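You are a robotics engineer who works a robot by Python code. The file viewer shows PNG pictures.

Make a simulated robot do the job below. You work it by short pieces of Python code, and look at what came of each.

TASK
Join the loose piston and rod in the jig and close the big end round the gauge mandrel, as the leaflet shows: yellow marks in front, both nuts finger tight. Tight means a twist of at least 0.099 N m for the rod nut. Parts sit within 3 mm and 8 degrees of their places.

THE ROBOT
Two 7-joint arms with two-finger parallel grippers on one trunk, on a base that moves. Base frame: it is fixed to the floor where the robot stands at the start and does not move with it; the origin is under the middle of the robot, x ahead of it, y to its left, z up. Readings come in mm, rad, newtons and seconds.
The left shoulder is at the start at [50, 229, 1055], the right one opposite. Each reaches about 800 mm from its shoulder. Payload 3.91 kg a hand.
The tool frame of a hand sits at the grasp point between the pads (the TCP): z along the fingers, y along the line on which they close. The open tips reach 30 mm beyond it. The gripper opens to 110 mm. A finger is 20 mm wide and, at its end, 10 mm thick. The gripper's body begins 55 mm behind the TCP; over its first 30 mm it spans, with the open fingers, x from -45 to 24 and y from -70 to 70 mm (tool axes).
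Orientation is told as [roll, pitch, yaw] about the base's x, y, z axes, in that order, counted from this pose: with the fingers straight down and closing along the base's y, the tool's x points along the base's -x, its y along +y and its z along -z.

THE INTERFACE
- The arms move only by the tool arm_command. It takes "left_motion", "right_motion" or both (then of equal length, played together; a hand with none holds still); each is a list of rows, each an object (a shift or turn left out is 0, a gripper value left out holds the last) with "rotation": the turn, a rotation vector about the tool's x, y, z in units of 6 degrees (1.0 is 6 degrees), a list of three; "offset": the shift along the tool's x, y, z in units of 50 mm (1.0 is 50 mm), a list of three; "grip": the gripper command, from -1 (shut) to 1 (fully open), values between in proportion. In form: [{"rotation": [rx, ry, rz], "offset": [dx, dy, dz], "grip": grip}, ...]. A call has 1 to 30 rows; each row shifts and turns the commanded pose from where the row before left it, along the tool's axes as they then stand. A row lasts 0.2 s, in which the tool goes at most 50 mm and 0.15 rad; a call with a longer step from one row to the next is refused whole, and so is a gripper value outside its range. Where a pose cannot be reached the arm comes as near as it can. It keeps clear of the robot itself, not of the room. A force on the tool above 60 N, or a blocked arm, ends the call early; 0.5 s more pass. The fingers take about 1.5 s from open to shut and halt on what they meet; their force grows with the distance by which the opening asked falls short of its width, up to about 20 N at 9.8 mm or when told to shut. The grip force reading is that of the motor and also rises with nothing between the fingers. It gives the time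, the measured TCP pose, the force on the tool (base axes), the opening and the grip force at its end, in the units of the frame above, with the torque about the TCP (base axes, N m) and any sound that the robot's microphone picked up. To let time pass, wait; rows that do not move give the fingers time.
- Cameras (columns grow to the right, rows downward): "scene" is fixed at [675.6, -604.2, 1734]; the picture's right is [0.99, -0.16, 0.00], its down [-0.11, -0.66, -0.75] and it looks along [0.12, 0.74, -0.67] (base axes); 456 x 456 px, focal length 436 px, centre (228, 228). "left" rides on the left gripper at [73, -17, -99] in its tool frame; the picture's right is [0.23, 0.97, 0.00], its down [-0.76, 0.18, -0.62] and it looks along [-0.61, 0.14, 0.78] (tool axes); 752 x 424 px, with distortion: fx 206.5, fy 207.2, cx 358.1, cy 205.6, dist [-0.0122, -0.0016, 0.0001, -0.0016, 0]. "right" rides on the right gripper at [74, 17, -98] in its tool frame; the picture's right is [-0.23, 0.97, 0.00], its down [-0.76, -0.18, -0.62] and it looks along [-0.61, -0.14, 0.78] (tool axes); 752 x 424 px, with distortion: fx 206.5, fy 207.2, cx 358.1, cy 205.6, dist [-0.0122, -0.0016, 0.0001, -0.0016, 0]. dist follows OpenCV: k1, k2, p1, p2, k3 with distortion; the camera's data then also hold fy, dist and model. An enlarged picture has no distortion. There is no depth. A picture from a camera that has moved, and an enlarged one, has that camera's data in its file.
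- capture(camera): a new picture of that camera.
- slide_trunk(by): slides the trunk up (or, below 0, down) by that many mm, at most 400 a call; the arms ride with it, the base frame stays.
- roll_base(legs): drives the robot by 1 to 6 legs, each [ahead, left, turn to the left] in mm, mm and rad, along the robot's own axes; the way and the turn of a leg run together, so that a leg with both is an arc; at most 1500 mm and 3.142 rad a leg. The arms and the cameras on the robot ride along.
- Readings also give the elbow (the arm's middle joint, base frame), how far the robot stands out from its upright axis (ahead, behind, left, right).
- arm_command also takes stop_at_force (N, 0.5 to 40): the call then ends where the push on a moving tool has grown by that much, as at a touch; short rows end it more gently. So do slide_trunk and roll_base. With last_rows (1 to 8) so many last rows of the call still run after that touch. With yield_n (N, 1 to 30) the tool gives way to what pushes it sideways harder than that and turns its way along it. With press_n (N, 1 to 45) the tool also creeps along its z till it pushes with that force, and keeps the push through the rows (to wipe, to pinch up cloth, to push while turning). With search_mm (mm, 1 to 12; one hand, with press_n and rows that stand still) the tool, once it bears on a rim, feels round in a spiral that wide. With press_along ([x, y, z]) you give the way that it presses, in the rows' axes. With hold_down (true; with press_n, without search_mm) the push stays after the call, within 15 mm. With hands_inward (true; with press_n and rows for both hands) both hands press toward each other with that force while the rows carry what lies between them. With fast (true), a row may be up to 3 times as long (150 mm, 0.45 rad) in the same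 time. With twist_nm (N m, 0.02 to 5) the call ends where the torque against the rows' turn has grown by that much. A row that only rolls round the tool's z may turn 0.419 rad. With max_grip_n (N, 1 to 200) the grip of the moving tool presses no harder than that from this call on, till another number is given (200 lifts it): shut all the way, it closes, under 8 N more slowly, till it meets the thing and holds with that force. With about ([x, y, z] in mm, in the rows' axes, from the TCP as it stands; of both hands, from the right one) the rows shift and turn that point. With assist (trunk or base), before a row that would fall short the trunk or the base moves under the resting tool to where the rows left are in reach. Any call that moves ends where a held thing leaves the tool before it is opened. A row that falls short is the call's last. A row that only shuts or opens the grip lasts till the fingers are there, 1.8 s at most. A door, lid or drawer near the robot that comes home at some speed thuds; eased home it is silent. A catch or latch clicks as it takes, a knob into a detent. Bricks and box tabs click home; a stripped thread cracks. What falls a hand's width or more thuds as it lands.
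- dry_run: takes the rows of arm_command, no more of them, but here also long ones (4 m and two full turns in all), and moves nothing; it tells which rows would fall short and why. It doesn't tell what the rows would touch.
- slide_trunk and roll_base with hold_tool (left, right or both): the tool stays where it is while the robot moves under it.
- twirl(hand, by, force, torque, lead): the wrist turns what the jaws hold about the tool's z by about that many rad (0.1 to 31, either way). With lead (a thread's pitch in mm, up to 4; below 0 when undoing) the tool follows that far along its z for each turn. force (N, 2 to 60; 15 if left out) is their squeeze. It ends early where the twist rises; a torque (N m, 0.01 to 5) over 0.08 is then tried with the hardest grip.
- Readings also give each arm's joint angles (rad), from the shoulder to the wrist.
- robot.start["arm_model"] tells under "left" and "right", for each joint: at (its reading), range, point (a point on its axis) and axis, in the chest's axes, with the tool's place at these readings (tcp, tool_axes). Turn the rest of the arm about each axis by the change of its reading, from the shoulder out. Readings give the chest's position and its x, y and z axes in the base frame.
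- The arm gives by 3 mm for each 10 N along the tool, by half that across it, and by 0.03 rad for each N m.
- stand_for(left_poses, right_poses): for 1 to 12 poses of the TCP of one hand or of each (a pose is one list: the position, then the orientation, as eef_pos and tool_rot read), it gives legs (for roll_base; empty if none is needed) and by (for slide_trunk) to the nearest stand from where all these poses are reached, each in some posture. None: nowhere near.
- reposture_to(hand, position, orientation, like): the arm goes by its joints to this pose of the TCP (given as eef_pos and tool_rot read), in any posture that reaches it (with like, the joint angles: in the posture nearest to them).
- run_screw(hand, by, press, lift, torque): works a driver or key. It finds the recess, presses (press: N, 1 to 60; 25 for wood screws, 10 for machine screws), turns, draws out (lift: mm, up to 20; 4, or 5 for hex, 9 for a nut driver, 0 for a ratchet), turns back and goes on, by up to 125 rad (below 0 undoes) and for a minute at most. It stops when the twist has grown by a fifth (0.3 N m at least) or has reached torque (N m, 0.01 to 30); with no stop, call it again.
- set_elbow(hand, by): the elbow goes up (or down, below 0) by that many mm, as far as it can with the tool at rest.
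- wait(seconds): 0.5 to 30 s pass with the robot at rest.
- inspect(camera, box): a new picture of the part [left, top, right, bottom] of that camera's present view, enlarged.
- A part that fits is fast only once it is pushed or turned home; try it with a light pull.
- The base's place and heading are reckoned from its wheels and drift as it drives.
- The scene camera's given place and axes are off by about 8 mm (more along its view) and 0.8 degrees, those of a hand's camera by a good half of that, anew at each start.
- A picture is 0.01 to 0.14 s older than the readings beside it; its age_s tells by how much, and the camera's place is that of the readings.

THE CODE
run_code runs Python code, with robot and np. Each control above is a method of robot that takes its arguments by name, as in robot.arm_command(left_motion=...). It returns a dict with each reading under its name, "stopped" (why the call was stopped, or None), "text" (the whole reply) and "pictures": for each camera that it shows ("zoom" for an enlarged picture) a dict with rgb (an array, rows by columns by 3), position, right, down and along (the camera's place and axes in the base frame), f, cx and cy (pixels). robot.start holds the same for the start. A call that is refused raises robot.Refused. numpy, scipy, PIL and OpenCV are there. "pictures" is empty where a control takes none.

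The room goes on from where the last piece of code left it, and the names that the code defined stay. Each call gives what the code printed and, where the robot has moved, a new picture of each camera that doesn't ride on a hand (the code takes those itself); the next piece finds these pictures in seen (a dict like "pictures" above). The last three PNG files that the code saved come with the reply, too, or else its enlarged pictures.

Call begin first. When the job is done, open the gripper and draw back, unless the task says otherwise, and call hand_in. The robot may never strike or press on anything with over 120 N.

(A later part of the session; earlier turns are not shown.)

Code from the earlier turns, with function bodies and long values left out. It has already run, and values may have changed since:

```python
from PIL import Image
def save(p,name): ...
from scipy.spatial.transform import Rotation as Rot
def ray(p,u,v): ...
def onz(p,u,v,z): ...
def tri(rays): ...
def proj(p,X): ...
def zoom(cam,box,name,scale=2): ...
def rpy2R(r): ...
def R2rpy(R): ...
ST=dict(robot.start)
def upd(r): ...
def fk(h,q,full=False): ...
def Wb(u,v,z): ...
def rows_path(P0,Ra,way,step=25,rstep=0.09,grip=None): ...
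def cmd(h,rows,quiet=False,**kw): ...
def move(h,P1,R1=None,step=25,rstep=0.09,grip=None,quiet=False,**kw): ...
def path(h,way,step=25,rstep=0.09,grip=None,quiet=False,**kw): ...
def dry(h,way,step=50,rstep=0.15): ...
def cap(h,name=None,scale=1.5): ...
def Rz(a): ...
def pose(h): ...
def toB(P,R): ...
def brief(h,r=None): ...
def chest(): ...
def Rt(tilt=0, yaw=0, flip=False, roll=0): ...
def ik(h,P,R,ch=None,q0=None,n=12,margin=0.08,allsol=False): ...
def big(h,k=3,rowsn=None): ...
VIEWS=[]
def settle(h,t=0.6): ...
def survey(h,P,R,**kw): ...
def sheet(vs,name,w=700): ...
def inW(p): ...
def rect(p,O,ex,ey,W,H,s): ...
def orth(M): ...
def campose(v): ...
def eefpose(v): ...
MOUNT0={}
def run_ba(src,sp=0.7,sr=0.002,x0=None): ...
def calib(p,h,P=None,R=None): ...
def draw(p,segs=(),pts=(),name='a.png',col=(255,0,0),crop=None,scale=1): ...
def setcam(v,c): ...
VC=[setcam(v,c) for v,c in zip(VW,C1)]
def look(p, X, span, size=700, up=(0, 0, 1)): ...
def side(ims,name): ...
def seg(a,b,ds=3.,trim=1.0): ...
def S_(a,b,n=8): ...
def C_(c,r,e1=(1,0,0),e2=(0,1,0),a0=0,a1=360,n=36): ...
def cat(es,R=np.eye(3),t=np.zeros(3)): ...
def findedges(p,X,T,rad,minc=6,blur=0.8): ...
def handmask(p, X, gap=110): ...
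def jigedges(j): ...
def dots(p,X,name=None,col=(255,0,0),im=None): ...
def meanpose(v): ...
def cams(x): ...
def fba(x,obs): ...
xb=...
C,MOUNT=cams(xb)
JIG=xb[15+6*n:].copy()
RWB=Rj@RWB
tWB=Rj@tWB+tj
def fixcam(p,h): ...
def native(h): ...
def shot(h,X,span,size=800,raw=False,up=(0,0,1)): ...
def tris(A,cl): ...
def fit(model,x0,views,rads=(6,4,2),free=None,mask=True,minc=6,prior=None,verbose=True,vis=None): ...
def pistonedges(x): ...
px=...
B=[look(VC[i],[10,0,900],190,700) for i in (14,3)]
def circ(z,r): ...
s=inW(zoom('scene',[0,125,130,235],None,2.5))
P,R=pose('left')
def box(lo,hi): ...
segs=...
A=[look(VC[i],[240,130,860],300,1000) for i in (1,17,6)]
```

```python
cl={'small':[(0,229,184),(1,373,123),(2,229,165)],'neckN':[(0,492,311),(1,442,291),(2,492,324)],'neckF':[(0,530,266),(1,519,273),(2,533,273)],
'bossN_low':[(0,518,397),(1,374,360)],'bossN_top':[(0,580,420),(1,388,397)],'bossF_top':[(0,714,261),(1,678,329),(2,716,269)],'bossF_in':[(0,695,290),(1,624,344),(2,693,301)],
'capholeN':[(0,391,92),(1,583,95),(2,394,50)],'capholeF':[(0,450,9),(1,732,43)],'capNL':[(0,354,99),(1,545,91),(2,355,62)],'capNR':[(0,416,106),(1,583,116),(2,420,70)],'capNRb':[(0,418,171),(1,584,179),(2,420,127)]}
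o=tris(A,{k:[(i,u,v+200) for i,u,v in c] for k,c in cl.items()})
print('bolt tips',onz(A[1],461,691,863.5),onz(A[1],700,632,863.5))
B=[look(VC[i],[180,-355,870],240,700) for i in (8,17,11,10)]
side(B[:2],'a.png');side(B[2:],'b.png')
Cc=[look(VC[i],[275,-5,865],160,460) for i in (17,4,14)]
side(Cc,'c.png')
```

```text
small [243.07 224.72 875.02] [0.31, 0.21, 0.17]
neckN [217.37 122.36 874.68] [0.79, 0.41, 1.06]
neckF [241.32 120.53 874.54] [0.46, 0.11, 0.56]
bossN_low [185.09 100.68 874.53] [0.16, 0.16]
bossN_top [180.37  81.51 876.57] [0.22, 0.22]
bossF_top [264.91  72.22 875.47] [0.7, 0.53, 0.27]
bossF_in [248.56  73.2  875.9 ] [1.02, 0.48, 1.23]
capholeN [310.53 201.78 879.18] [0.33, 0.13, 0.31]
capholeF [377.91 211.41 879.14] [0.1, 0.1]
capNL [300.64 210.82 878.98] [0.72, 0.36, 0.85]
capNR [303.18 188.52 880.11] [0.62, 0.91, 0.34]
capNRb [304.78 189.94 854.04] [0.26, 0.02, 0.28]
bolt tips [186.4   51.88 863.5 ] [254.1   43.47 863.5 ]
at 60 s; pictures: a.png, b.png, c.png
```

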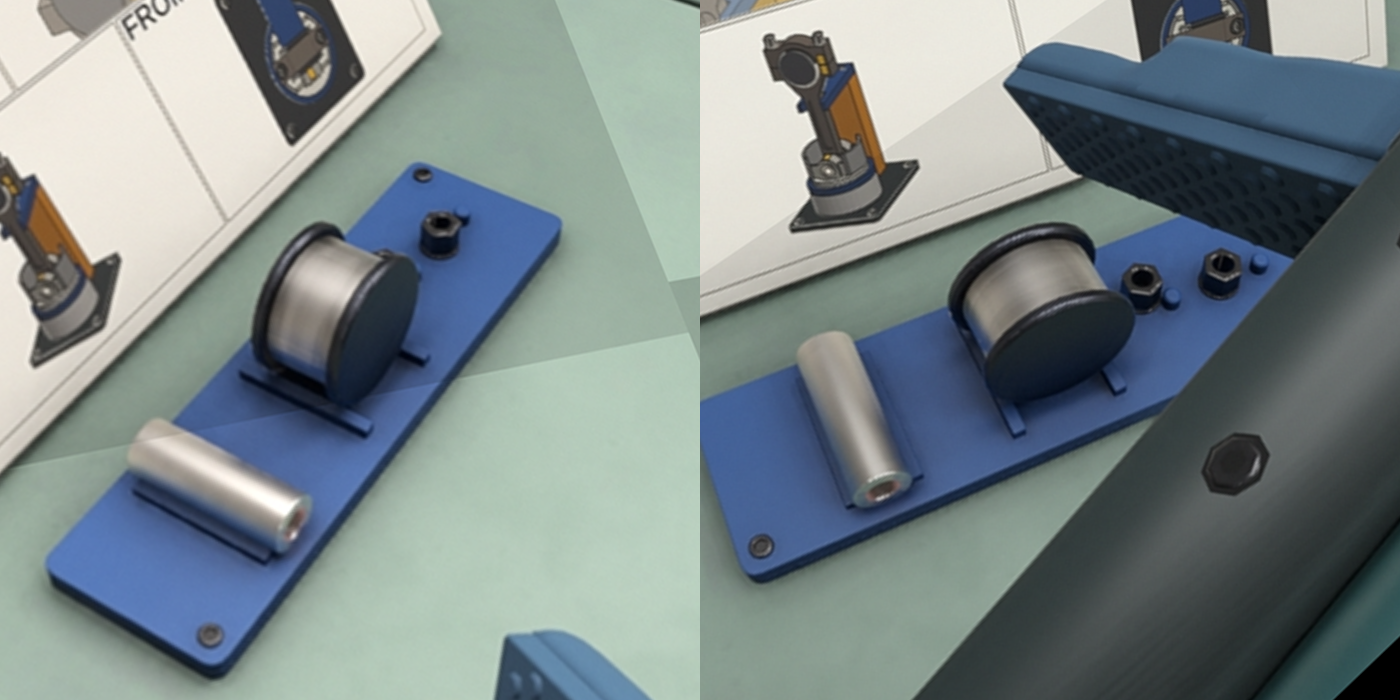

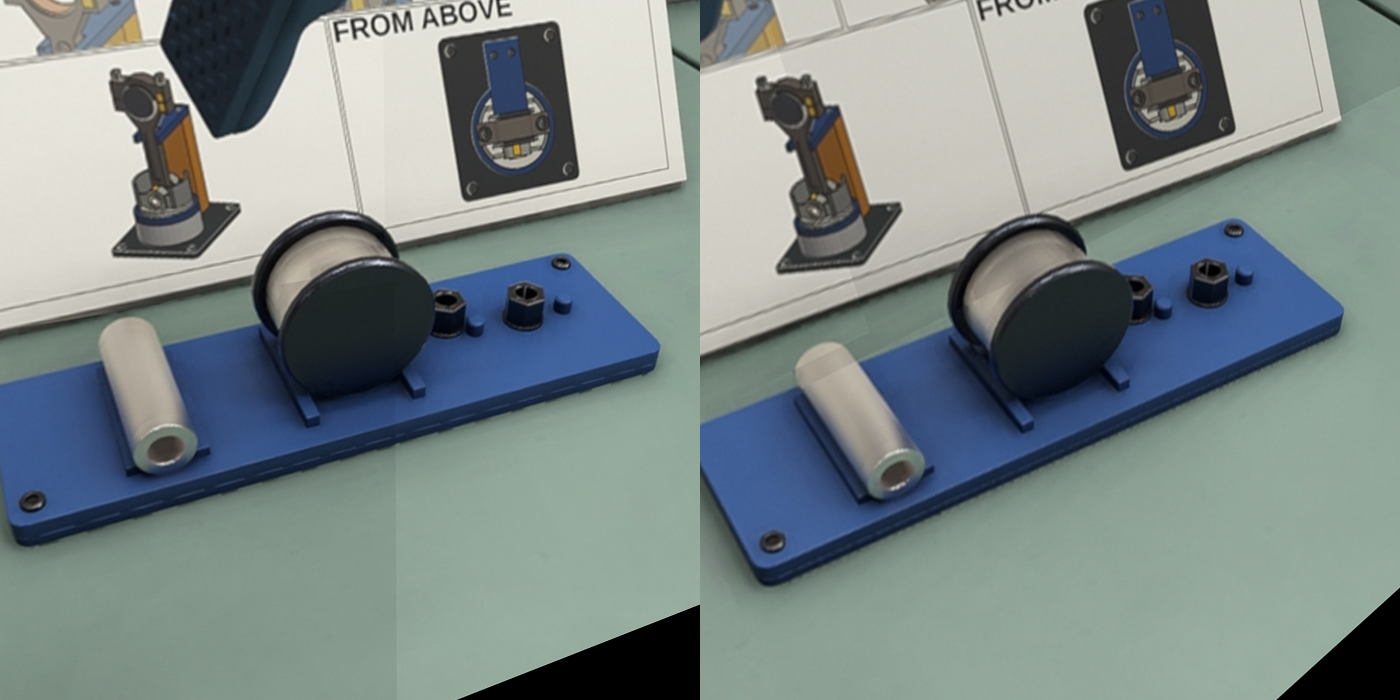

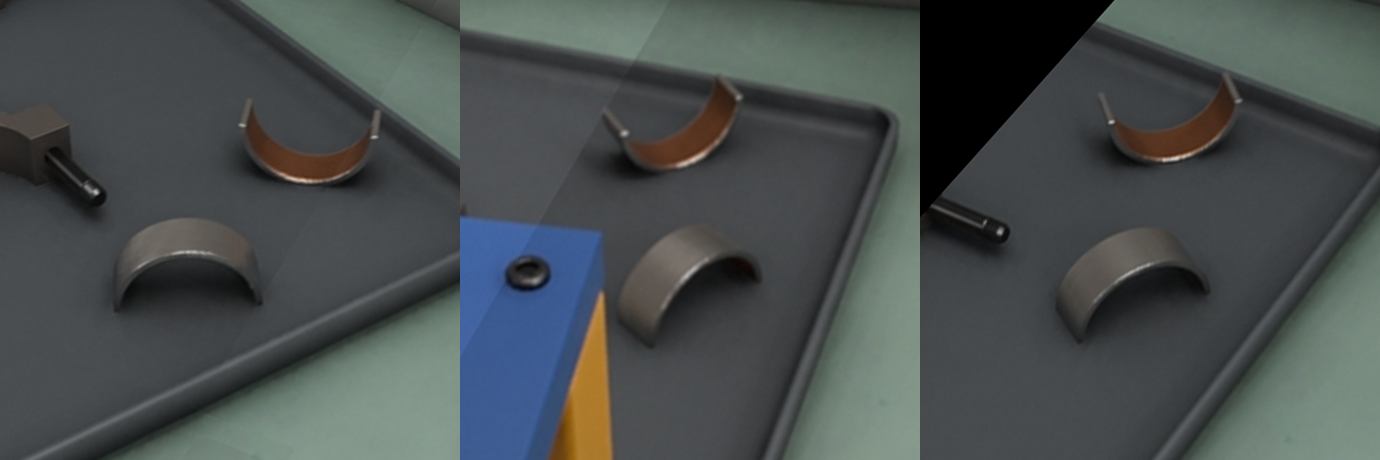

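```python
ob=tris(B,{'pinF':[(0,292,522),(1,183,488),(2,166,447),(3,197,474)],'nut1':[(1,443,277),(2,448,299)],'nut2':[(0,440,221),(1,523,261),(2,526,293),(3,511,269)],'rs1':[(0,209,635),(1,61,546),(2,32,501),(3,72,541)],'rs2':[(0,422,175),(2,561,263),(3,534,230)],'mandF':[(0,373,330),(1,361,348),(2,357,330),(3,361,333)]})
oc=tris(Cc,{'Uln':[(0,243,125),(1,165,135),(2,192,123)],'Ulf':[(0,249,101),(1,145,111),(2,181,94)],'Urn':[(0,374,137),(1,280,97),(2,319,101)],'Urf':[(0,377,112),(1,261,77),(2,307,74)],'Dl':[(0,116,310),(1,191,346),(2,161,341)],'Dr':[(0,260,303),(1,299,280),(2,288,292)]})
a=VC[3];print('bench edge',onz(look(VC[3],[0,0,850],10),350,350,850))
print('leaflet plane',xb[:3])
```

```text
pinF [ 157.08 -285.35  869.43] [0.2, 0.15, 0.41, 0.38]
nut1 [ 192.14 -397.73  871.78] [0.26, 0.26]
nut2 [ 185.89 -427.08  871.21] [0.24, 0.44, 0.38, 0.34]
rs1 [ 159.19 -243.58  860.43] [0.1, 0.12, 0.02, 0.14]
rs2 [ 210.76 -458.01  860.45] [0.34, 0.17, 0.19]
mandF [ 170.52 -353.97  886.02] [0.26, 0.46, 0.25, 0.46]
Uln [309.16  24.66 877.86] [0.33, 0.25, 0.09]
Ulf [322.22  34.94 878.07] [0.16, 0.2, 0.35]
Urn [338.79 -13.37 878.23] [0.07, 0.12, 0.11]
Urf [350.4   -4.22 879.18] [0.06, 0.51, 0.48]
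Dl [227.13  -0.29 854.21] [0.21, 0.25, 0.27]
Dr [264.7  -30.95 854.42] [0.14, 0.19, 0.09]
bench edge [ -0.   0. 850.]
leaflet plane [ -0.01  -0.58 932.5 ]
at 60 s; pictures: none, as the robot has not moved
```

```python
for i,v in enumerate(VC):
    h=v['hand'];t,Rm=MOUNT[h];Rc=np.array([v['right'],v['down'],v['along']]).T;R=Rc@Rm.T;P=v['position']-R@t
    Pe,Re=eefpose(VIEWS[i]);cp=RWB@v['chest'][0]+tWB;cR=RWB@orth(v['chest'][1].T)
    pf,rf=fk(h,v['q']);pf=cR@pf+cp;rf=cR@orth(rf)
    print(h[0],'eef',Pe-P,Rot.from_matrix(Re@R.T).as_rotvec()*1000,'fk',pf-P,Rot.from_matrix(rf@R.T).as_rotvec()*1000,'chest',cp)
```

```text
l eef [-0.06  0.3  -0.02] [-0.58 -0.33 -1.26] fk [0.83 0.82 0.42] [-0.23 -0.18  1.63] chest [-494.14  -85.84 1054.2 ]
l eef [ 0.66  0.18 -0.33] [-0.37  2.62 -0.91] fk [0.77 1.   0.45] [0.69 0.19 1.23] chest [-494.06  -85.9  1053.7 ]
l eef [ 1.21 -0.02  0.46] [-0.91 -0.5  -3.13] fk [0.86 1.3  0.01] [-0.11  1.94  2.22] chest [-494.06  -85.9  1053.7 ]
l eef [-0.9   0.42 -0.  ] [ 0.34 -1.62  1.82] fk [ 0.39  0.46 -0.17] [-1.04  0.05  0.38] chest [-494.14  -85.84 1054.2 ]
l eef [-0.8  -0.02 -0.19] [-1.15 -0.28  0.68] fk [ 0.8   0.47 -0.06] [1.01 0.21 0.2 ] chest [-494.06  -85.9  1053.9 ]
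l eef [-0.49 -0.41 -0.04] [-0.02  0.33 -0.48] fk [0.77 0.78 0.66] [-1.52  0.22  1.27] chest [-494.06  -85.9  1054.6 ]
l eef [1.02 0.89 0.99] [-0.49  0.74 -1.42] fk [-0.23 -0.57  0.07] [-0.84  0.04 -1.65] chest [-495.03  -86.93 1053.3 ]
l eef [-0.09  0.04 -0.45] [-0.56 -0.45 -1.61] fk [ 0.49  0.78 -0.2 ] [-0.15  0.54  0.52] chest [-494.54  -86.05 1055.  ]
l eef [ 0.48  1.03 -0.44] [-0.4   0.3  -0.04] fk [ 0.26  1.97 -0.84] [-0.27  0.17  0.66] chest [-495.12  -85.15 1053.8 ]
r eef [ 1.41  1.11 -0.21] [1.04 1.46 0.25] fk [-0.91  1.06 -0.87] [-0.65  1.36 -0.18] chest [-495.22  -86.68 1054.2 ]
r eef [-0.    0.71  1.87] [-0.6  -1.88 -1.84] fk [-0.61  0.29 -0.28] [-0.62 -0.89  0.33] chest [-495.22  -86.68 1054.4 ]
r eef [0.29 0.84 0.5 ] [ 0.73 -0.95  0.76] fk [-0.88  2.92 -0.29] [0.05 0.87 1.2 ] chest [-495.08  -84.57 1052.8 ]
r eef [-0.53  0.59  0.85] [1.34 0.24 1.35] fk [0.56 0.2  0.28] [0.61 0.78 1.01] chest [-494.05  -86.76 1054.7 ]
r eef [-0.4   0.39 -0.13] [ 0.21 -0.61  0.7 ] fk [-0.91  0.84 -0.42] [-0.25 -0.51 -0.37] chest [-495.65  -86.25 1053.2 ]
r eef [-0.66  1.4  -0.66] [0.28 0.   1.18] fk [0.21 1.33 0.43] [-0.85 -0.43  0.8 ] chest [-494.85  -86.32 1054.9 ]
r eef [0.63 1.07 0.12] [ 0.21 -0.18 -0.24] fk [0.38 0.58 0.71] [ 1.46 -0.53 -0.45] chest [-494.85  -86.32 1054.7 ]
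r eef [0.88 1.21 0.34] [0.38 0.86 1.28] fk [-0.26  1.28  0.98] [ 0.53 -0.34 -0.4 ] chest [-495.18  -86.45 1052.1 ]
r eef [-0.25  0.17  0.32] [ 0.74 -0.49  0.58] fk [-0.05  0.59  0.86] [ 0.54 -0.59 -0.71] chest [-495.18  -86.45 1052.1 ]
at 60 s; pictures: none, as the robot has not moved
```

```python
BIAS={'left':np.array([0.33,0.52,0.02]),'right':np.array([-0.06,0.92,0.25])}
def pose(h):
    Pe=RWB@np.array(ST[h+'_eef_pos'],float)+tWB;Re=RWB@rpy2R(ST[h+'_tool_rot'])
    cp,cR=chest();cR=orth(cR);pf,rf=fk(h,ST[h+'_joint angles'])
    return (Pe+cR@pf+cp)/2-BIAS[h],Rot.from_matrix([Re,cR@orth(rf)]).mean().as_matrix()
def fixcam(p,h):
    v=inW(p);c,Rc=campose(v);t0,Rm=MOUNT0[h];R2=Rc@Rm.T;P2=c-R2@t0+np.array([0.1,0.5,0.2]);P,R=pose(h)
    q=calib(v,h,(2*P+P2)/3,Rot.from_matrix([R,R,R2]).mean().as_matrix());q['gap']=ST[h+'_finger_gap'];return q
def G(gap): return float(np.clip(2*gap/110-1,-1,1))
def grip(h,gap,n=3,**kw):
    g=-1.0 if gap is None else G(gap)
    return cmd(h,[{'grip':g}]+[{}]*n,**kw)
def still(h,n=3,**kw): return cmd(h,[{}]*n,**kw)
def goto(h,P,R,step=25,rstep=0.1,tol=0.6,it=2,**kw):
    P=np.array(P,float)
    r=move(h,P,R,step,rstep,quiet=True,**kw)
    if r['stopped']: return r
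    for i in range(it):
        settle(h,0.5);Pm,Rm=pose(h)
        if np.linalg.norm(Pm-P)<tol and np.linalg.norm(Rot.from_matrix(Rm.T@R).as_rotvec())<0.003: break
        if np.linalg.norm(Pm-P)>12: print('FAR',Pm-P);break
        r=move(h,P,R,quiet=True,**kw)
    else: settle(h,0.5)
    brief(h,r);return r
def shift(h,d,step=5,rot=None,**kw):
    P,R=pose(h);R1=R if rot is None else Rot.from_rotvec(rot).as_matrix()@R
    return cmd(h,rows_path(P,R,[(P+np.array(d,float),R1)],step,0.05),**kw)
PIS=px.copy()
Rg=Rt(0,PIS[3],True)
way=[([-40,-260,1040],Rt(0,-10,True)),([PIS[0],PIS[1],1000],Rg),([PIS[0],PIS[1],902],Rg),([PIS[0],PIS[1],912],Rt(0,0,True))]
dry('right',way)
```

```text
every row is in reach
at 60 s; pictures: scene
```

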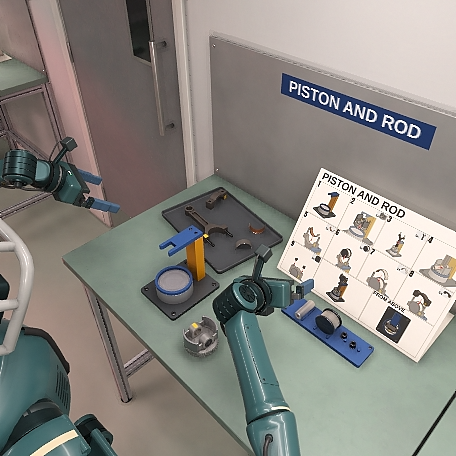

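```python
path('right',way[:2],step=30,rstep=0.12)
goto('right',[PIS[0],PIS[1],950],Rg)
a=shot('right',[PIS[0],PIS[1],885],150)
dots(a,pistonedges(PIS)[0],'a.png')
fit(pistonedges,PIS,[a],free=[0,1,3])
```

```text
right P [ -53.91 -163.37 1001.56] z [0.0, -0.0, -1.0] y [-0.998, 0.058, -0.001] F [ 0.  -0.5  0. ] M [-0.025, 0.017, 0.02] gap 109.7 gf 0.2 t 65.2 
right P [ -54.68 -164.56  949.61] z [0.0, -0.0, -1.0] y [-0.998, 0.055, -0.0] F [0.6 0.  0. ] M [-0.011, -0.016, -0.01] gap 109.7 gf 0.0 t 66.8 
fit [-54.38, -164.48, 850.3, -93.76, 40.66, 37.36, 50.95, 26.77, 29.77, 10.27, 15.6, 11.57, 29.69] n 27 med 0.29
at 67 s; pictures: scene, a.png
```

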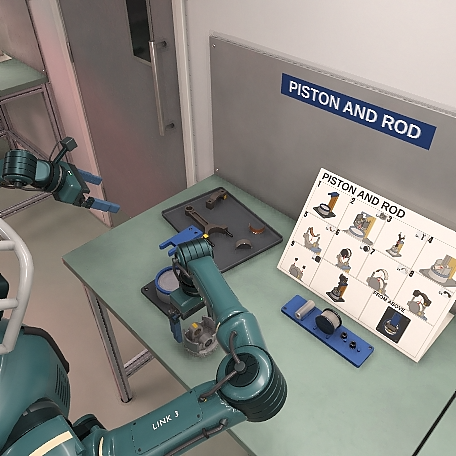

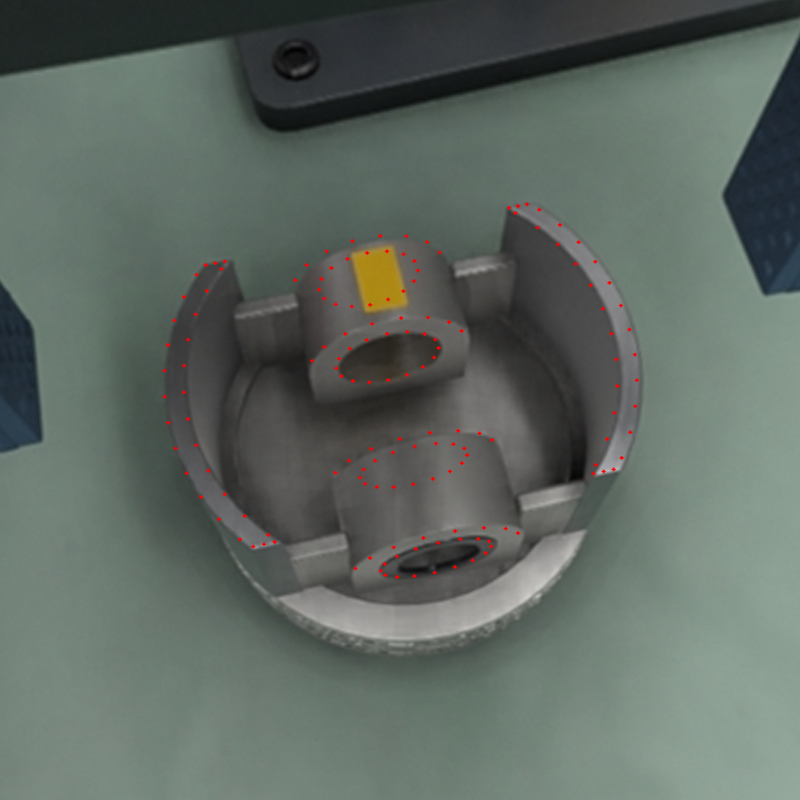

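```python
def onplane(p,u,v,P0,nv):
    o,d=ray(p,u,v);nv=np.array(nv,float);return o+d*((np.array(P0,float)-o)@nv)/(d@nv)
ax=Rz(np.radians(PIS[3]))[:,0]
print('floor',onplane(a,390,389,np.array([PIS[0],PIS[1],0])-11.57*ax,ax))
goto('right',[PIS[0]+0.2,PIS[1],903],Rg,step=12)
grip('right',90);grip('right',None)
r=robot.wait(seconds=1);upd(r);brief('right')
shift('right',[0,0,12],step=4);settle('right',1);brief('right')
```

```text
floor [ -53.69 -152.83  864.92]
right P [ -54.98 -165.41  903.88] z [0.001, 0.0, -1.0] y [-0.998, 0.055, -0.001] F [-0.6  0.  -0.8] M [-0.028, -0.005, -0.02] gap 109.7 gf 0.1 t 70.4 
right P [ -54.94 -165.44  903.88] z [0.001, 0.0, -1.0] y [-0.998, 0.055, -0.001] F [-1.  -0.3 -0.1] M [0.008, -0.006, 0.04] gap 90.0 gf 0.1 t 71.8 
right P [ -55.21 -165.25  903.88] z [-0.0, 0.001, -1.0] y [-0.998, 0.056, 0.0] F [0.1 0.2 0.4] M [0.002, -0.014, 0.02] gap 81.6 gf 19.8 t 73.0 
right P [ -55.16 -165.28  903.89] z [0.0, 0.001, -1.0] y [-0.998, 0.056, 0.0] F [-0.7  1.5 -0.7] M [0.039, 0.021, 0.03] gap 81.6 gf 20.0 t 74.0 
right P [ -55.22 -164.56  914.31] z [0.001, -0.001, -1.0] y [-0.998, 0.056, -0.001] F [ 0.7 -0.1 -3.1] M [0.023, 0.033, -0.03] gap 81.6 gf 19.9 t 75.0 
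right P [ -54.95 -164.88  913.9 ] z [0.001, -0.002, -1.0] y [-0.998, 0.057, -0.001] F [ 0.1  0.7 -2.7] M [0.011, 0.016, -0.02] gap 81.6 gf 20.4 t 76.0
at 76 s; pictures: scene
```

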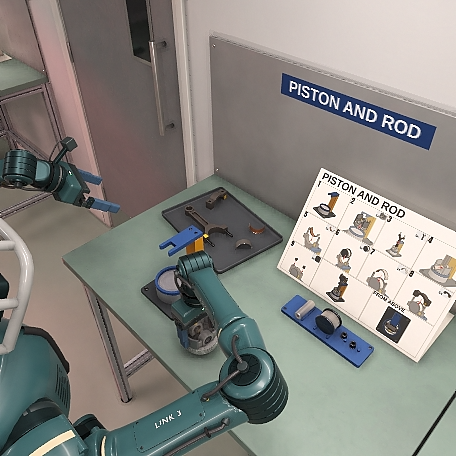

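```python
goto('right',[-45,-165,915],Rt(0,0.3,True),rstep=0.1)
r=shift('right',[0,0,-14],step=1.5,stop_at_force=4)
still('right',4)
```

```text
right P [ -45.55 -165.56  915.73] z [0.002, -0.005, -1.0] y [0.007, -1.0, 0.005] F [-0.2 -0.1 -3.6] M [-0.014, -0.002, 0.01] gap 81.6 gf 20.2 t 82.9 
right P [ -44.84 -164.97  903.66] z [0.002, -0.004, -1.0] y [0.007, -1.0, 0.004] F [ 0.6 -0.2 -1.4] M [0.072, -0.002, 0.01] gap 81.6 gf 19.9 t 85.7 STOP:stopped in row 10 (right hand): the force on the tool changed by as much as was asked; the commanded pose now lies on the row's line, as far along as the tool got
   | stopped in row 10 (right hand): the force on the tool changed by as much as was asked; the commanded pose now lies on the row's line, as far along as the tool got
right P [ -44.85 -164.92  903.71] z [0.002, -0.005, -1.0] y [0.007, -1.0, 0.005] F [-0.5  0.5 -2. ] M [0.025, 0.019, -0.01] gap 81.6 gf 20.2 t 86.9
at 87 s; pictures: scene
```

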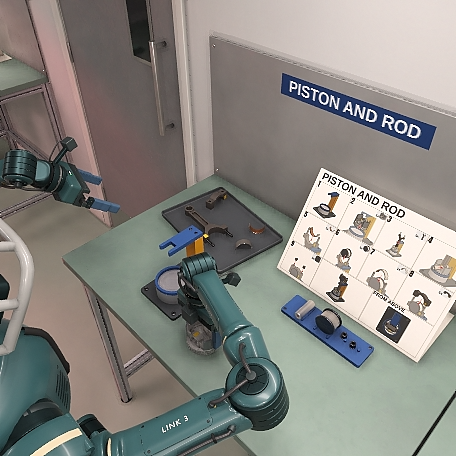

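```python
grip('right',90);grip('right',110)
Rp=Rt(55,0,True)
C0=np.array([-45,-165,886.3])
move('right',[-50,-165,925],None,quiet=True)
goto('right',C0-Rp[:,2]*45,Rp)
a=shot('right',[-45,-165,885],150)
def fitp(x0,views,free=[0,1,3],rads=(12,6,3)): return fit(pistonedges,x0,views,free=free,minc=2.5,rads=rads)
x0=PIS.copy();x0[[0,1,3]]=[-45,-165,0]
PIS=fitp(x0,[a]);dots(a,pistonedges(PIS)[0],'a.png');print(ST['right_joint angles'])
```

```text
right P [ -45.16 -164.82  903.89] z [0.007, 0.003, -1.0] y [0.006, -1.0, -0.003] F [ 0.5  0.2 -0.6] M [0.027, -0.031, 0.0] gap 89.7 gf 0.0 t 88.1 
right P [ -45.16 -164.82  903.89] z [0.007, 0.003, -1.0] y [0.006, -1.0, -0.003] F [0.1 0.2 0.8] M [0.0, 0.0, 0.0] gap 109.6 gf 0.1 t 89.5 
right P [ -81.72 -164.71  911.55] z [0.819, -0.003, -0.574] y [0.0, -1.0, 0.006] F [ 0.4 -0.4 -0.3] M [-0.001, -0.036, 0.0] gap 109.6 gf 0.0 t 95.2 
fit [-45.83, -165.93, 850.3, 0.39, 40.66, 37.36, 50.95, 26.77, 29.77, 10.27, 15.6, 11.57, 29.69] n 70 med 0.31
[1.895, 0.435, -1.995, 2.395, -2.457, 1.587, 2.079]
at 95 s; pictures: scene, a.png
```

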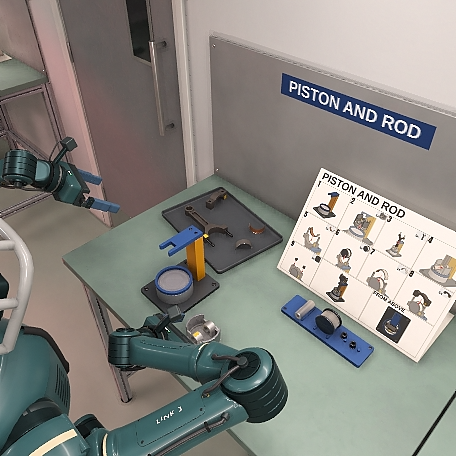

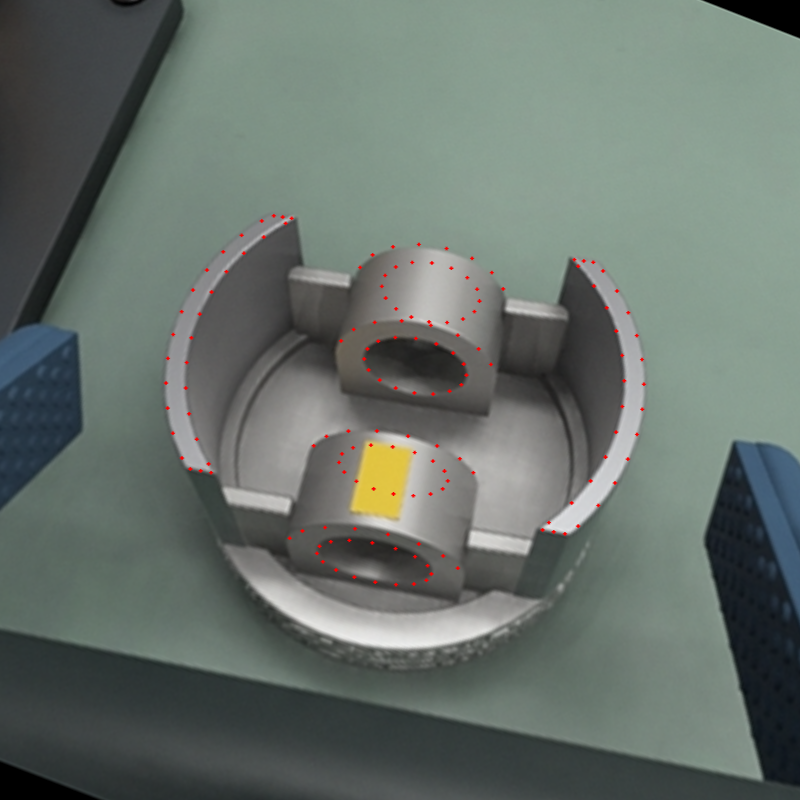

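```python
C0=np.array([PIS[0],PIS[1],886.3])
goto('right',C0-Rp[:,2]*11,Rp,step=10)
grip('right',90,quiet=True);grip('right',None)
P,R=pose('right')
dry('right',[(P+[0,0,62],Rp),(np.array([0,0,948.])-Rp[:,2]*11,Rp),(np.array([0,0,930.])-Rp[:,2]*11,Rp)])
shift('right',[0,0,62],step=10);settle('right');brief('right')
PD=PIS[4:].copy()
def P6(local):
    X0,T0=local
    def m(x):
        R=Rot.from_rotvec(np.radians(x[3:6])).as_matrix();return X0@R.T+x[:3],T0@R.T
    return m
PIS6=P6(pistonedges(np.r_[0,0,0,0,PD]))
P,R=pose('right');c=P+R[:,2]*11
a=shot('right',c,130)
x=fit(PIS6,np.r_[c-[0,0,36],0,0,0],[a],minc=2.5,rads=(12,6,3));dots(a,PIS6(x)[0],'a.png');print(c)
```

```text
right P [ -54.5  -166.89  891.85] z [0.819, -0.001, -0.574] y [-0.0, -1.0, 0.001] F [-0.9 -0.7 -0.4] M [0.016, -0.011, -0.01] gap 109.6 gf 0.1 t 99.1 
right P [ -54.54 -166.86  891.9 ] z [0.819, -0.001, -0.574] y [-0.0, -1.0, 0.001] F [-0.2  0.5 -0.1] M [-0.011, -0.016, -0.03] gap 81.5 gf 19.7 t 101.4 
every row is in reach
right P [ -54.79 -168.12  953.25] z [0.818, 0.0, -0.575] y [0.001, -1.0, 0.001] F [ 0.1  0.4 -3.8] M [-0.006, 0.078, 0.01] gap 81.5 gf 20.0 t 103.2 
right P [ -54.57 -168.07  953.31] z [0.818, -0.001, -0.575] y [-0.0, -1.0, 0.001] F [-0.9 -0.  -3.2] M [0.017, 0.025, -0.01] gap 81.5 gf 20.1 t 103.8 
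fit [-45.91, -168.19, 912.16, -0.15, 0.34, 0.35] n 57 med 0.25
[ -45.57 -168.08  946.99]
at 104 s; pictures: scene, a.png
```

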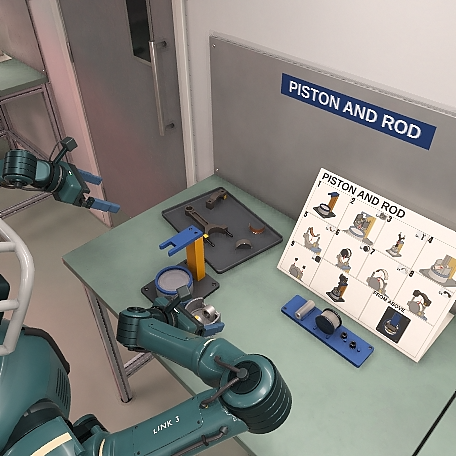

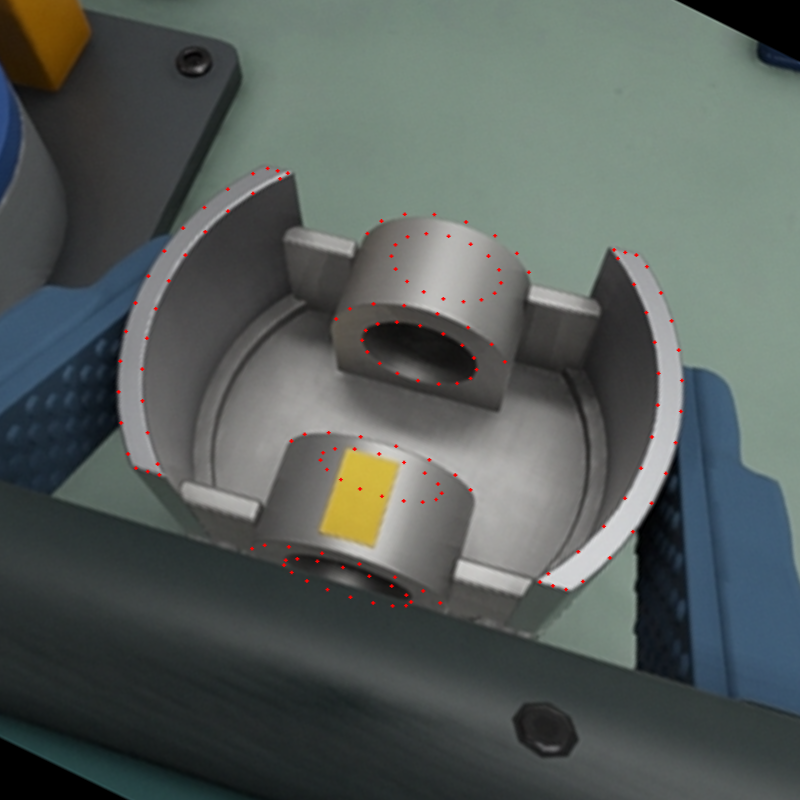

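```python
P,R=pose('right');Xp=x[:3].copy()
goto('right',P+np.array([0,0,911])-Xp,Rp,step=15)
JIG6=P6(jigedges(JIG))
P,R=pose('right');c=P+R[:,2]*11
a=shot('right',[5,0,950],190,1000)
xp=fit(PIS6,np.r_[c-[0,0,35],0,0,0],[a],minc=2.5,rads=(10,5,3))
im=dots(a,PIS6(xp)[0]);dots(a,JIG6(np.zeros(6))[0],'a.png',(0,255,0),im)
```

```text
right P [ -8.37  -0.02 952.59] z [0.818, -0.001, -0.575] y [0.0, -1.0, 0.002] F [-0.4 -0.8 -3.6] M [0.009, 0.03, 0.0] gap 81.5 gf 20.1 t 108.1 
fit [0.43, -0.62, 911.64, -0.38, 0.44, 0.28] n 51 med 0.38
at 108 s; pictures: scene, a.png
```

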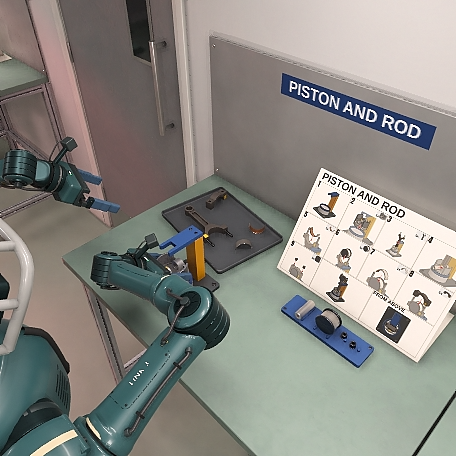

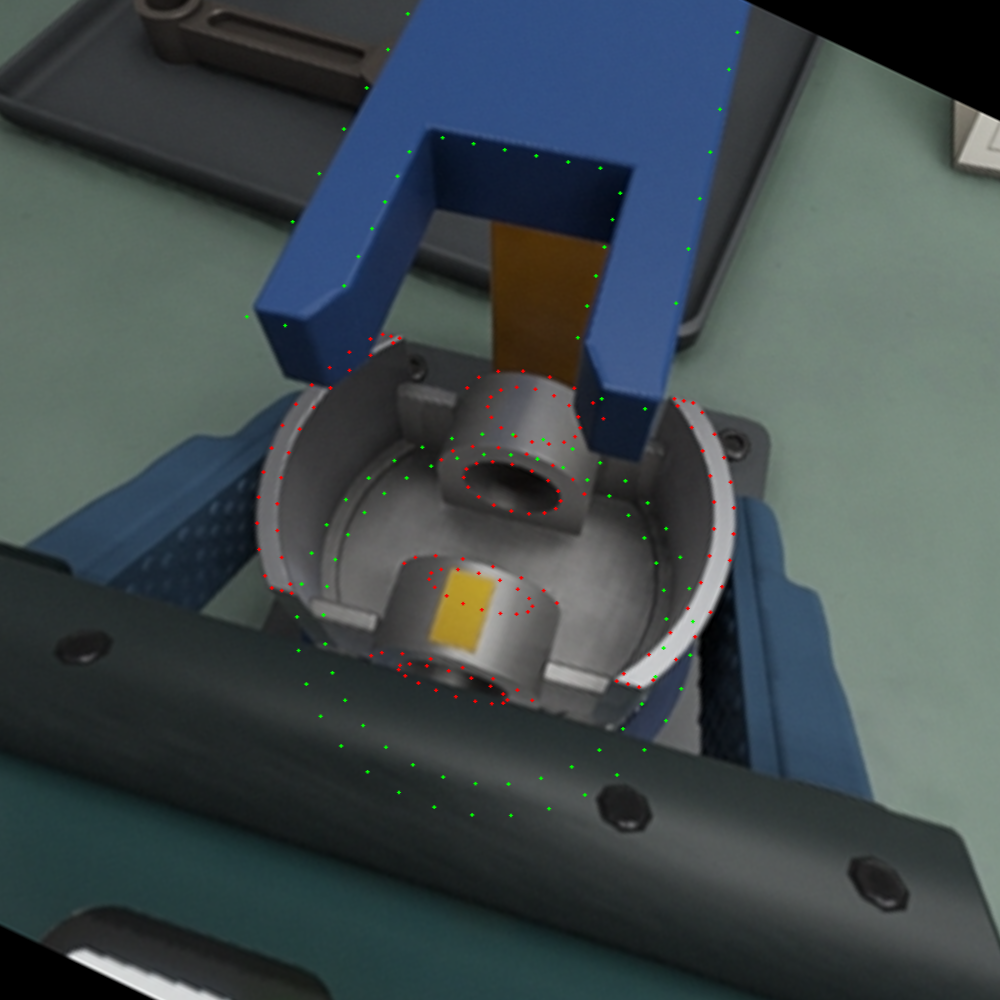

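```python
Xj,Tj=jigedges(JIG);FORK6=P6((Xj[72:],Tj[72:]))
xj=fit(FORK6,np.zeros(6),[a],free=[0,1,2],minc=1.5,rads=(16,8,4));dots(a,FORK6(xj)[0],'a.png')
d=xj[:2]-xp[:2];print(d)
```

```text
fit [0.63, -0.79, 0.39, 0.0, 0.0, 0.0] n 16 med 0.36
[ 0.2  -0.17]
at 108 s; pictures: a.png
```

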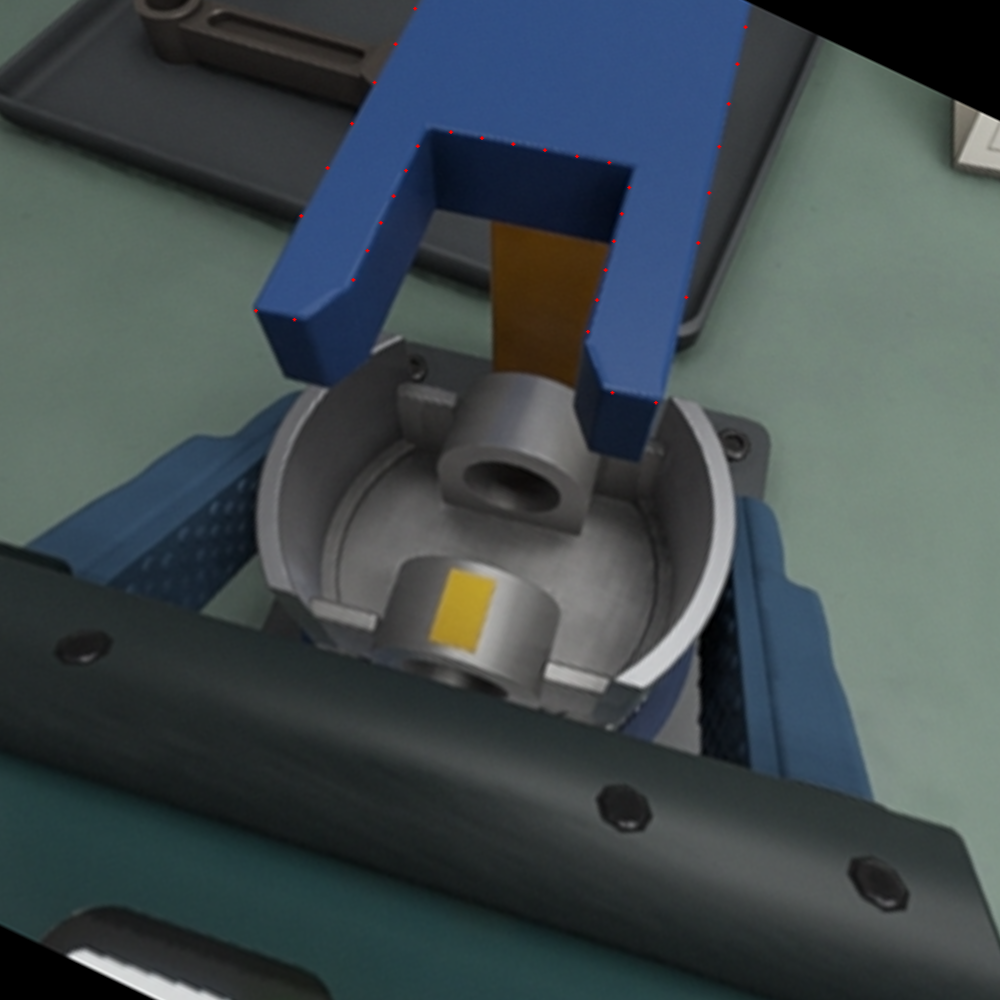

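```python
P0,_=pose('right')
r=shift('right',[0.2,-0.1,-20],step=1.0,stop_at_force=4)
still('right',4);print(pose('right')[0]-P0)
```

```text
right P [ -7.95  -0.51 937.11] z [0.819, -0.0, -0.574] y [0.0, -1.0, 0.001] F [-0.1  0.2 -3.3] M [0.031, 0.027, 0.01] gap 81.5 gf 19.8 t 112.6 STOP:stopped in row 20 (right hand): the force on the tool changed by as much as was asked; the commanded pose now lies on the row's line, as far along as the tool got
   | stopped in row 20 (right hand): the force on the tool changed by as much as was asked; the commanded pose now lies on the row's line, as far along as the tool got
right P [ -7.92  -0.6  937.08] z [0.818, -0.002, -0.575] y [-0.001, -1.0, 0.001] F [-0.5 -0.  -2.9] M [-0.016, 0.048, 0.0] gap 81.5 gf 20.3 t 113.5 
[  0.45  -0.59 -15.51]
at 114 s; pictures: scene
```

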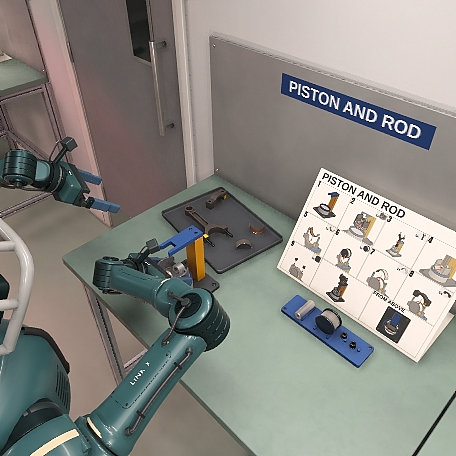

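```python
shift('right',[0,0,-0.8],step=1)
grip('right',88);grip('right',108,quiet=True)
P,R=pose('right')
move('right',P+[-45,0,10],None,step=10);settle('right')
a=shot('right',[5,0,950],190,1000)
xj=fit(FORK6,np.zeros(6),[a],free=[0,1,2],minc=1.5,rads=(16,8,4))
xp=fit(PIS6,np.r_[xj[:3]+[0,0,895.3],0,0,0],[a],free=[0,1,2,5],minc=2.5,rads=(10,5,3))
im=dots(a,PIS6(xp)[0]);dots(a,JIG6(xj)[0],'a.png',(0,255,0),im);print(xp-xj)
```

```text
right P [ -8.05  -0.58 936.71] z [0.818, -0.0, -0.575] y [-0.0, -1.0, 0.001] F [-0.8 -0.6 -2.7] M [0.006, 0.008, 0.01] gap 81.5 gf 20.0 t 113.8 
right P [ -7.73  -0.07 935.06] z [0.819, 0.001, -0.573] y [0.001, -1.0, -0.0] F [-0.4  0.3 -0.1] M [-0.008, 0.006, 0.0] gap 87.7 gf 0.0 t 115.0 
right P [-53.13  -0.48 945.17] z [0.82, 0.002, -0.573] y [0.002, -1.0, -0.0] F [-0.5  0.3 -0.3] M [0.013, -0.034, 0.0] gap 108.0 gf 0.1 t 117.9 
fit [0.36, -0.69, 0.25, 0.0, 0.0, 0.0] n 8 med 0.24
fit [1.11, -0.38, 895.4, 0.0, 0.0, 0.43] n 68 med 0.26
[  0.75   0.31 895.15   0.     0.     0.43]
at 118 s; pictures: scene, a.png
```

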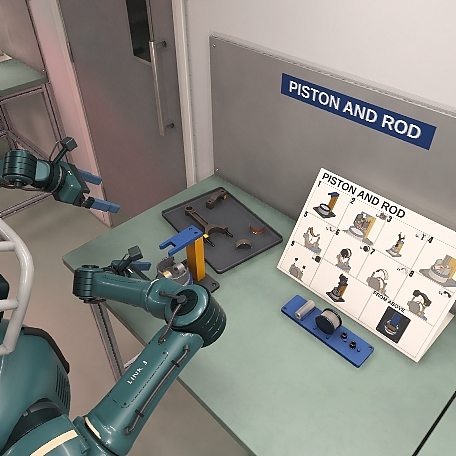

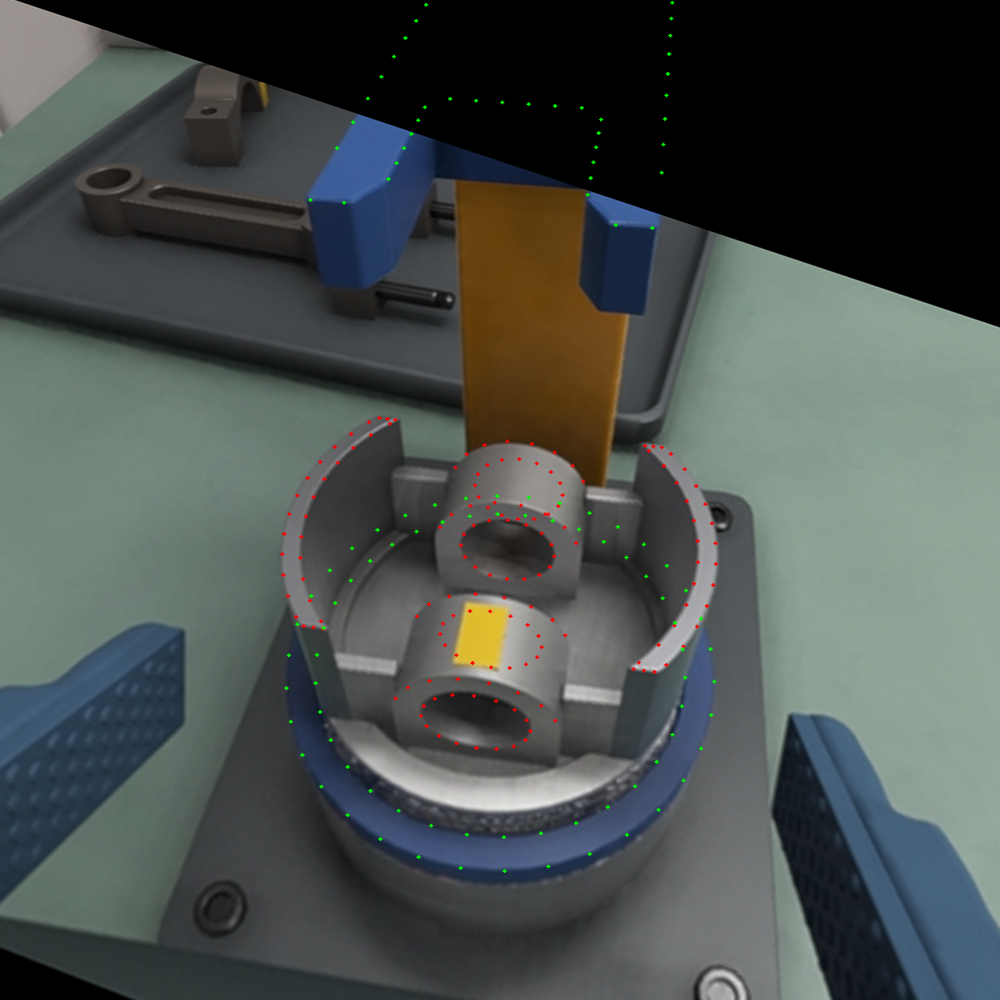

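```python
P,R=pose('right')
path('right',[(P+[-30,-30,10],Rp),([-90,-200,990],Rt(40,0,True)),([-90,-300,1000],Rt(0,50,True))],step=30,rstep=0.12);settle('right')
b1=fixcam(big('right',2),'right')
path('right',[([-60,-120,1080],Rt(-15,0,True))],step=30,rstep=0.12);settle('right')
b2=fixcam(big('right',2),'right')
Image.fromarray(b1['rgb']).save('a.png');Image.fromarray(b2['rgb']).save('b.png');print(b1['rgb'].shape)
```

```text
right P [ -89.54 -301.52  999.05] z [0.0, 0.007, -1.0] y [0.767, -0.641, -0.005] F [-0.7 -0.6 -0.3] M [0.008, -0.006, 0.03] gap 108.0 gf 0.1 t 122.5 
right P [ -63.07 -119.12 1079.22] z [-0.26, -0.002, -0.966] y [-0.002, -1.0, 0.002] F [-0.5  0.6  0.7] M [0.028, 0.005, 0.0] gap 108.0 gf 0.1 t 125.3 
(760, 1372, 3)
at 126 s; pictures: scene, a.png, b.png
```

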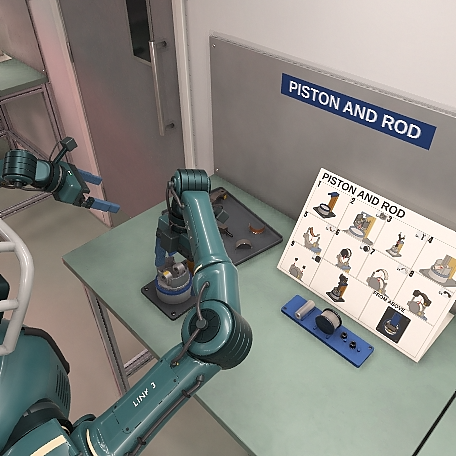

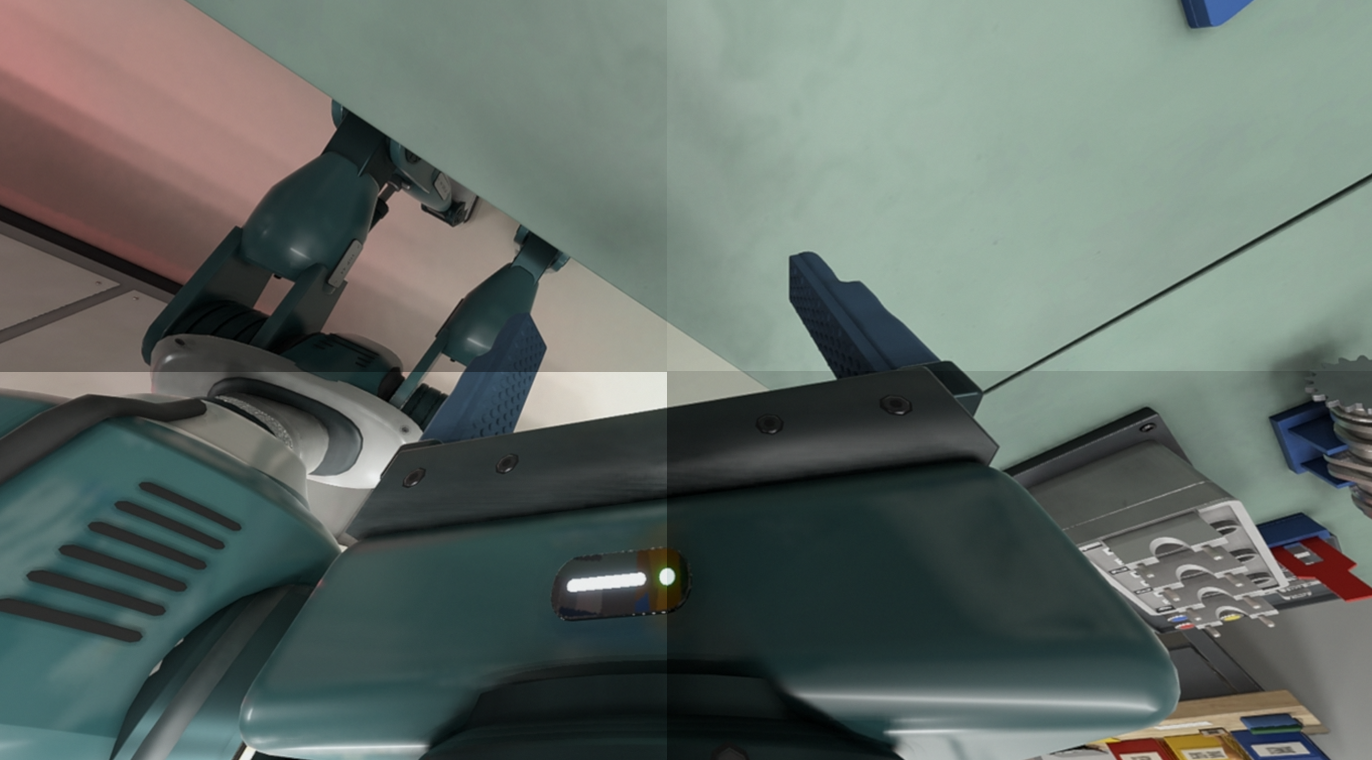

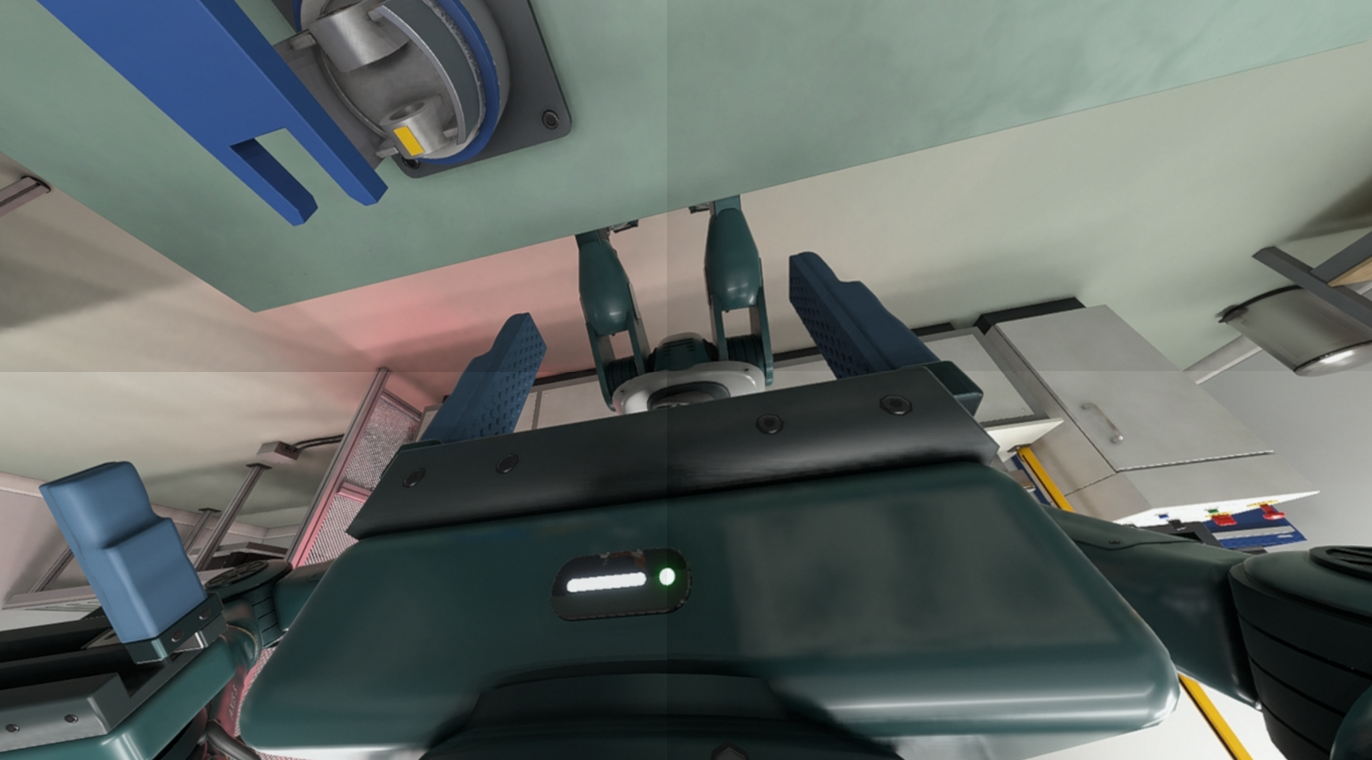

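```python
print('edge',onz(b2,255,311,850.3),onz(b2,1100,102,850.3),onz(b1,190,0,850.3))
print('hip screws',tri([ray(b1,181,342),ray(b2,626,396)]),tri([ray(b1,404,431),ray(b2,746,374)]))
print('hip front',tri([ray(b1,310,367),ray(b2,686,365)]))
print('knee R',tri([ray(b1,365,140),ray(b2,725,202)]),'knee L',tri([ray(b1,540,255),ray(b2,593,237)]))
print(chest(),ST['stands out'])
```

```text
edge [-145.1   334.74  850.3 ] [-145.09 -469.64  850.3 ] [-145.13  -48.81  850.3 ]
hip screws (array([-516.62,   22.25,  790.9 ]), [5.69, 5.69]) (array([-543.04, -204.35,  773.69]), [3.61, 3.61])
hip front (array([-445.93, -102.32,  803.59]), [0.76, 0.76])
knee R (array([-115.56, -168.1 ,  921.86]), [5.81, 5.81]) knee L (array([ 249.52, -257.37, 1579.96]), [37.86, 37.86])
(array([-495.42,  -85.92, 1051.4 ]), array([[ 1.,  0.,  0.],
       [-0.,  1.,  0.],
       [ 0.,  0.,  1.]])) [558.0, 295.0, 582.0, 339.0]
at 126 s; pictures: none, as the robot has not moved
```

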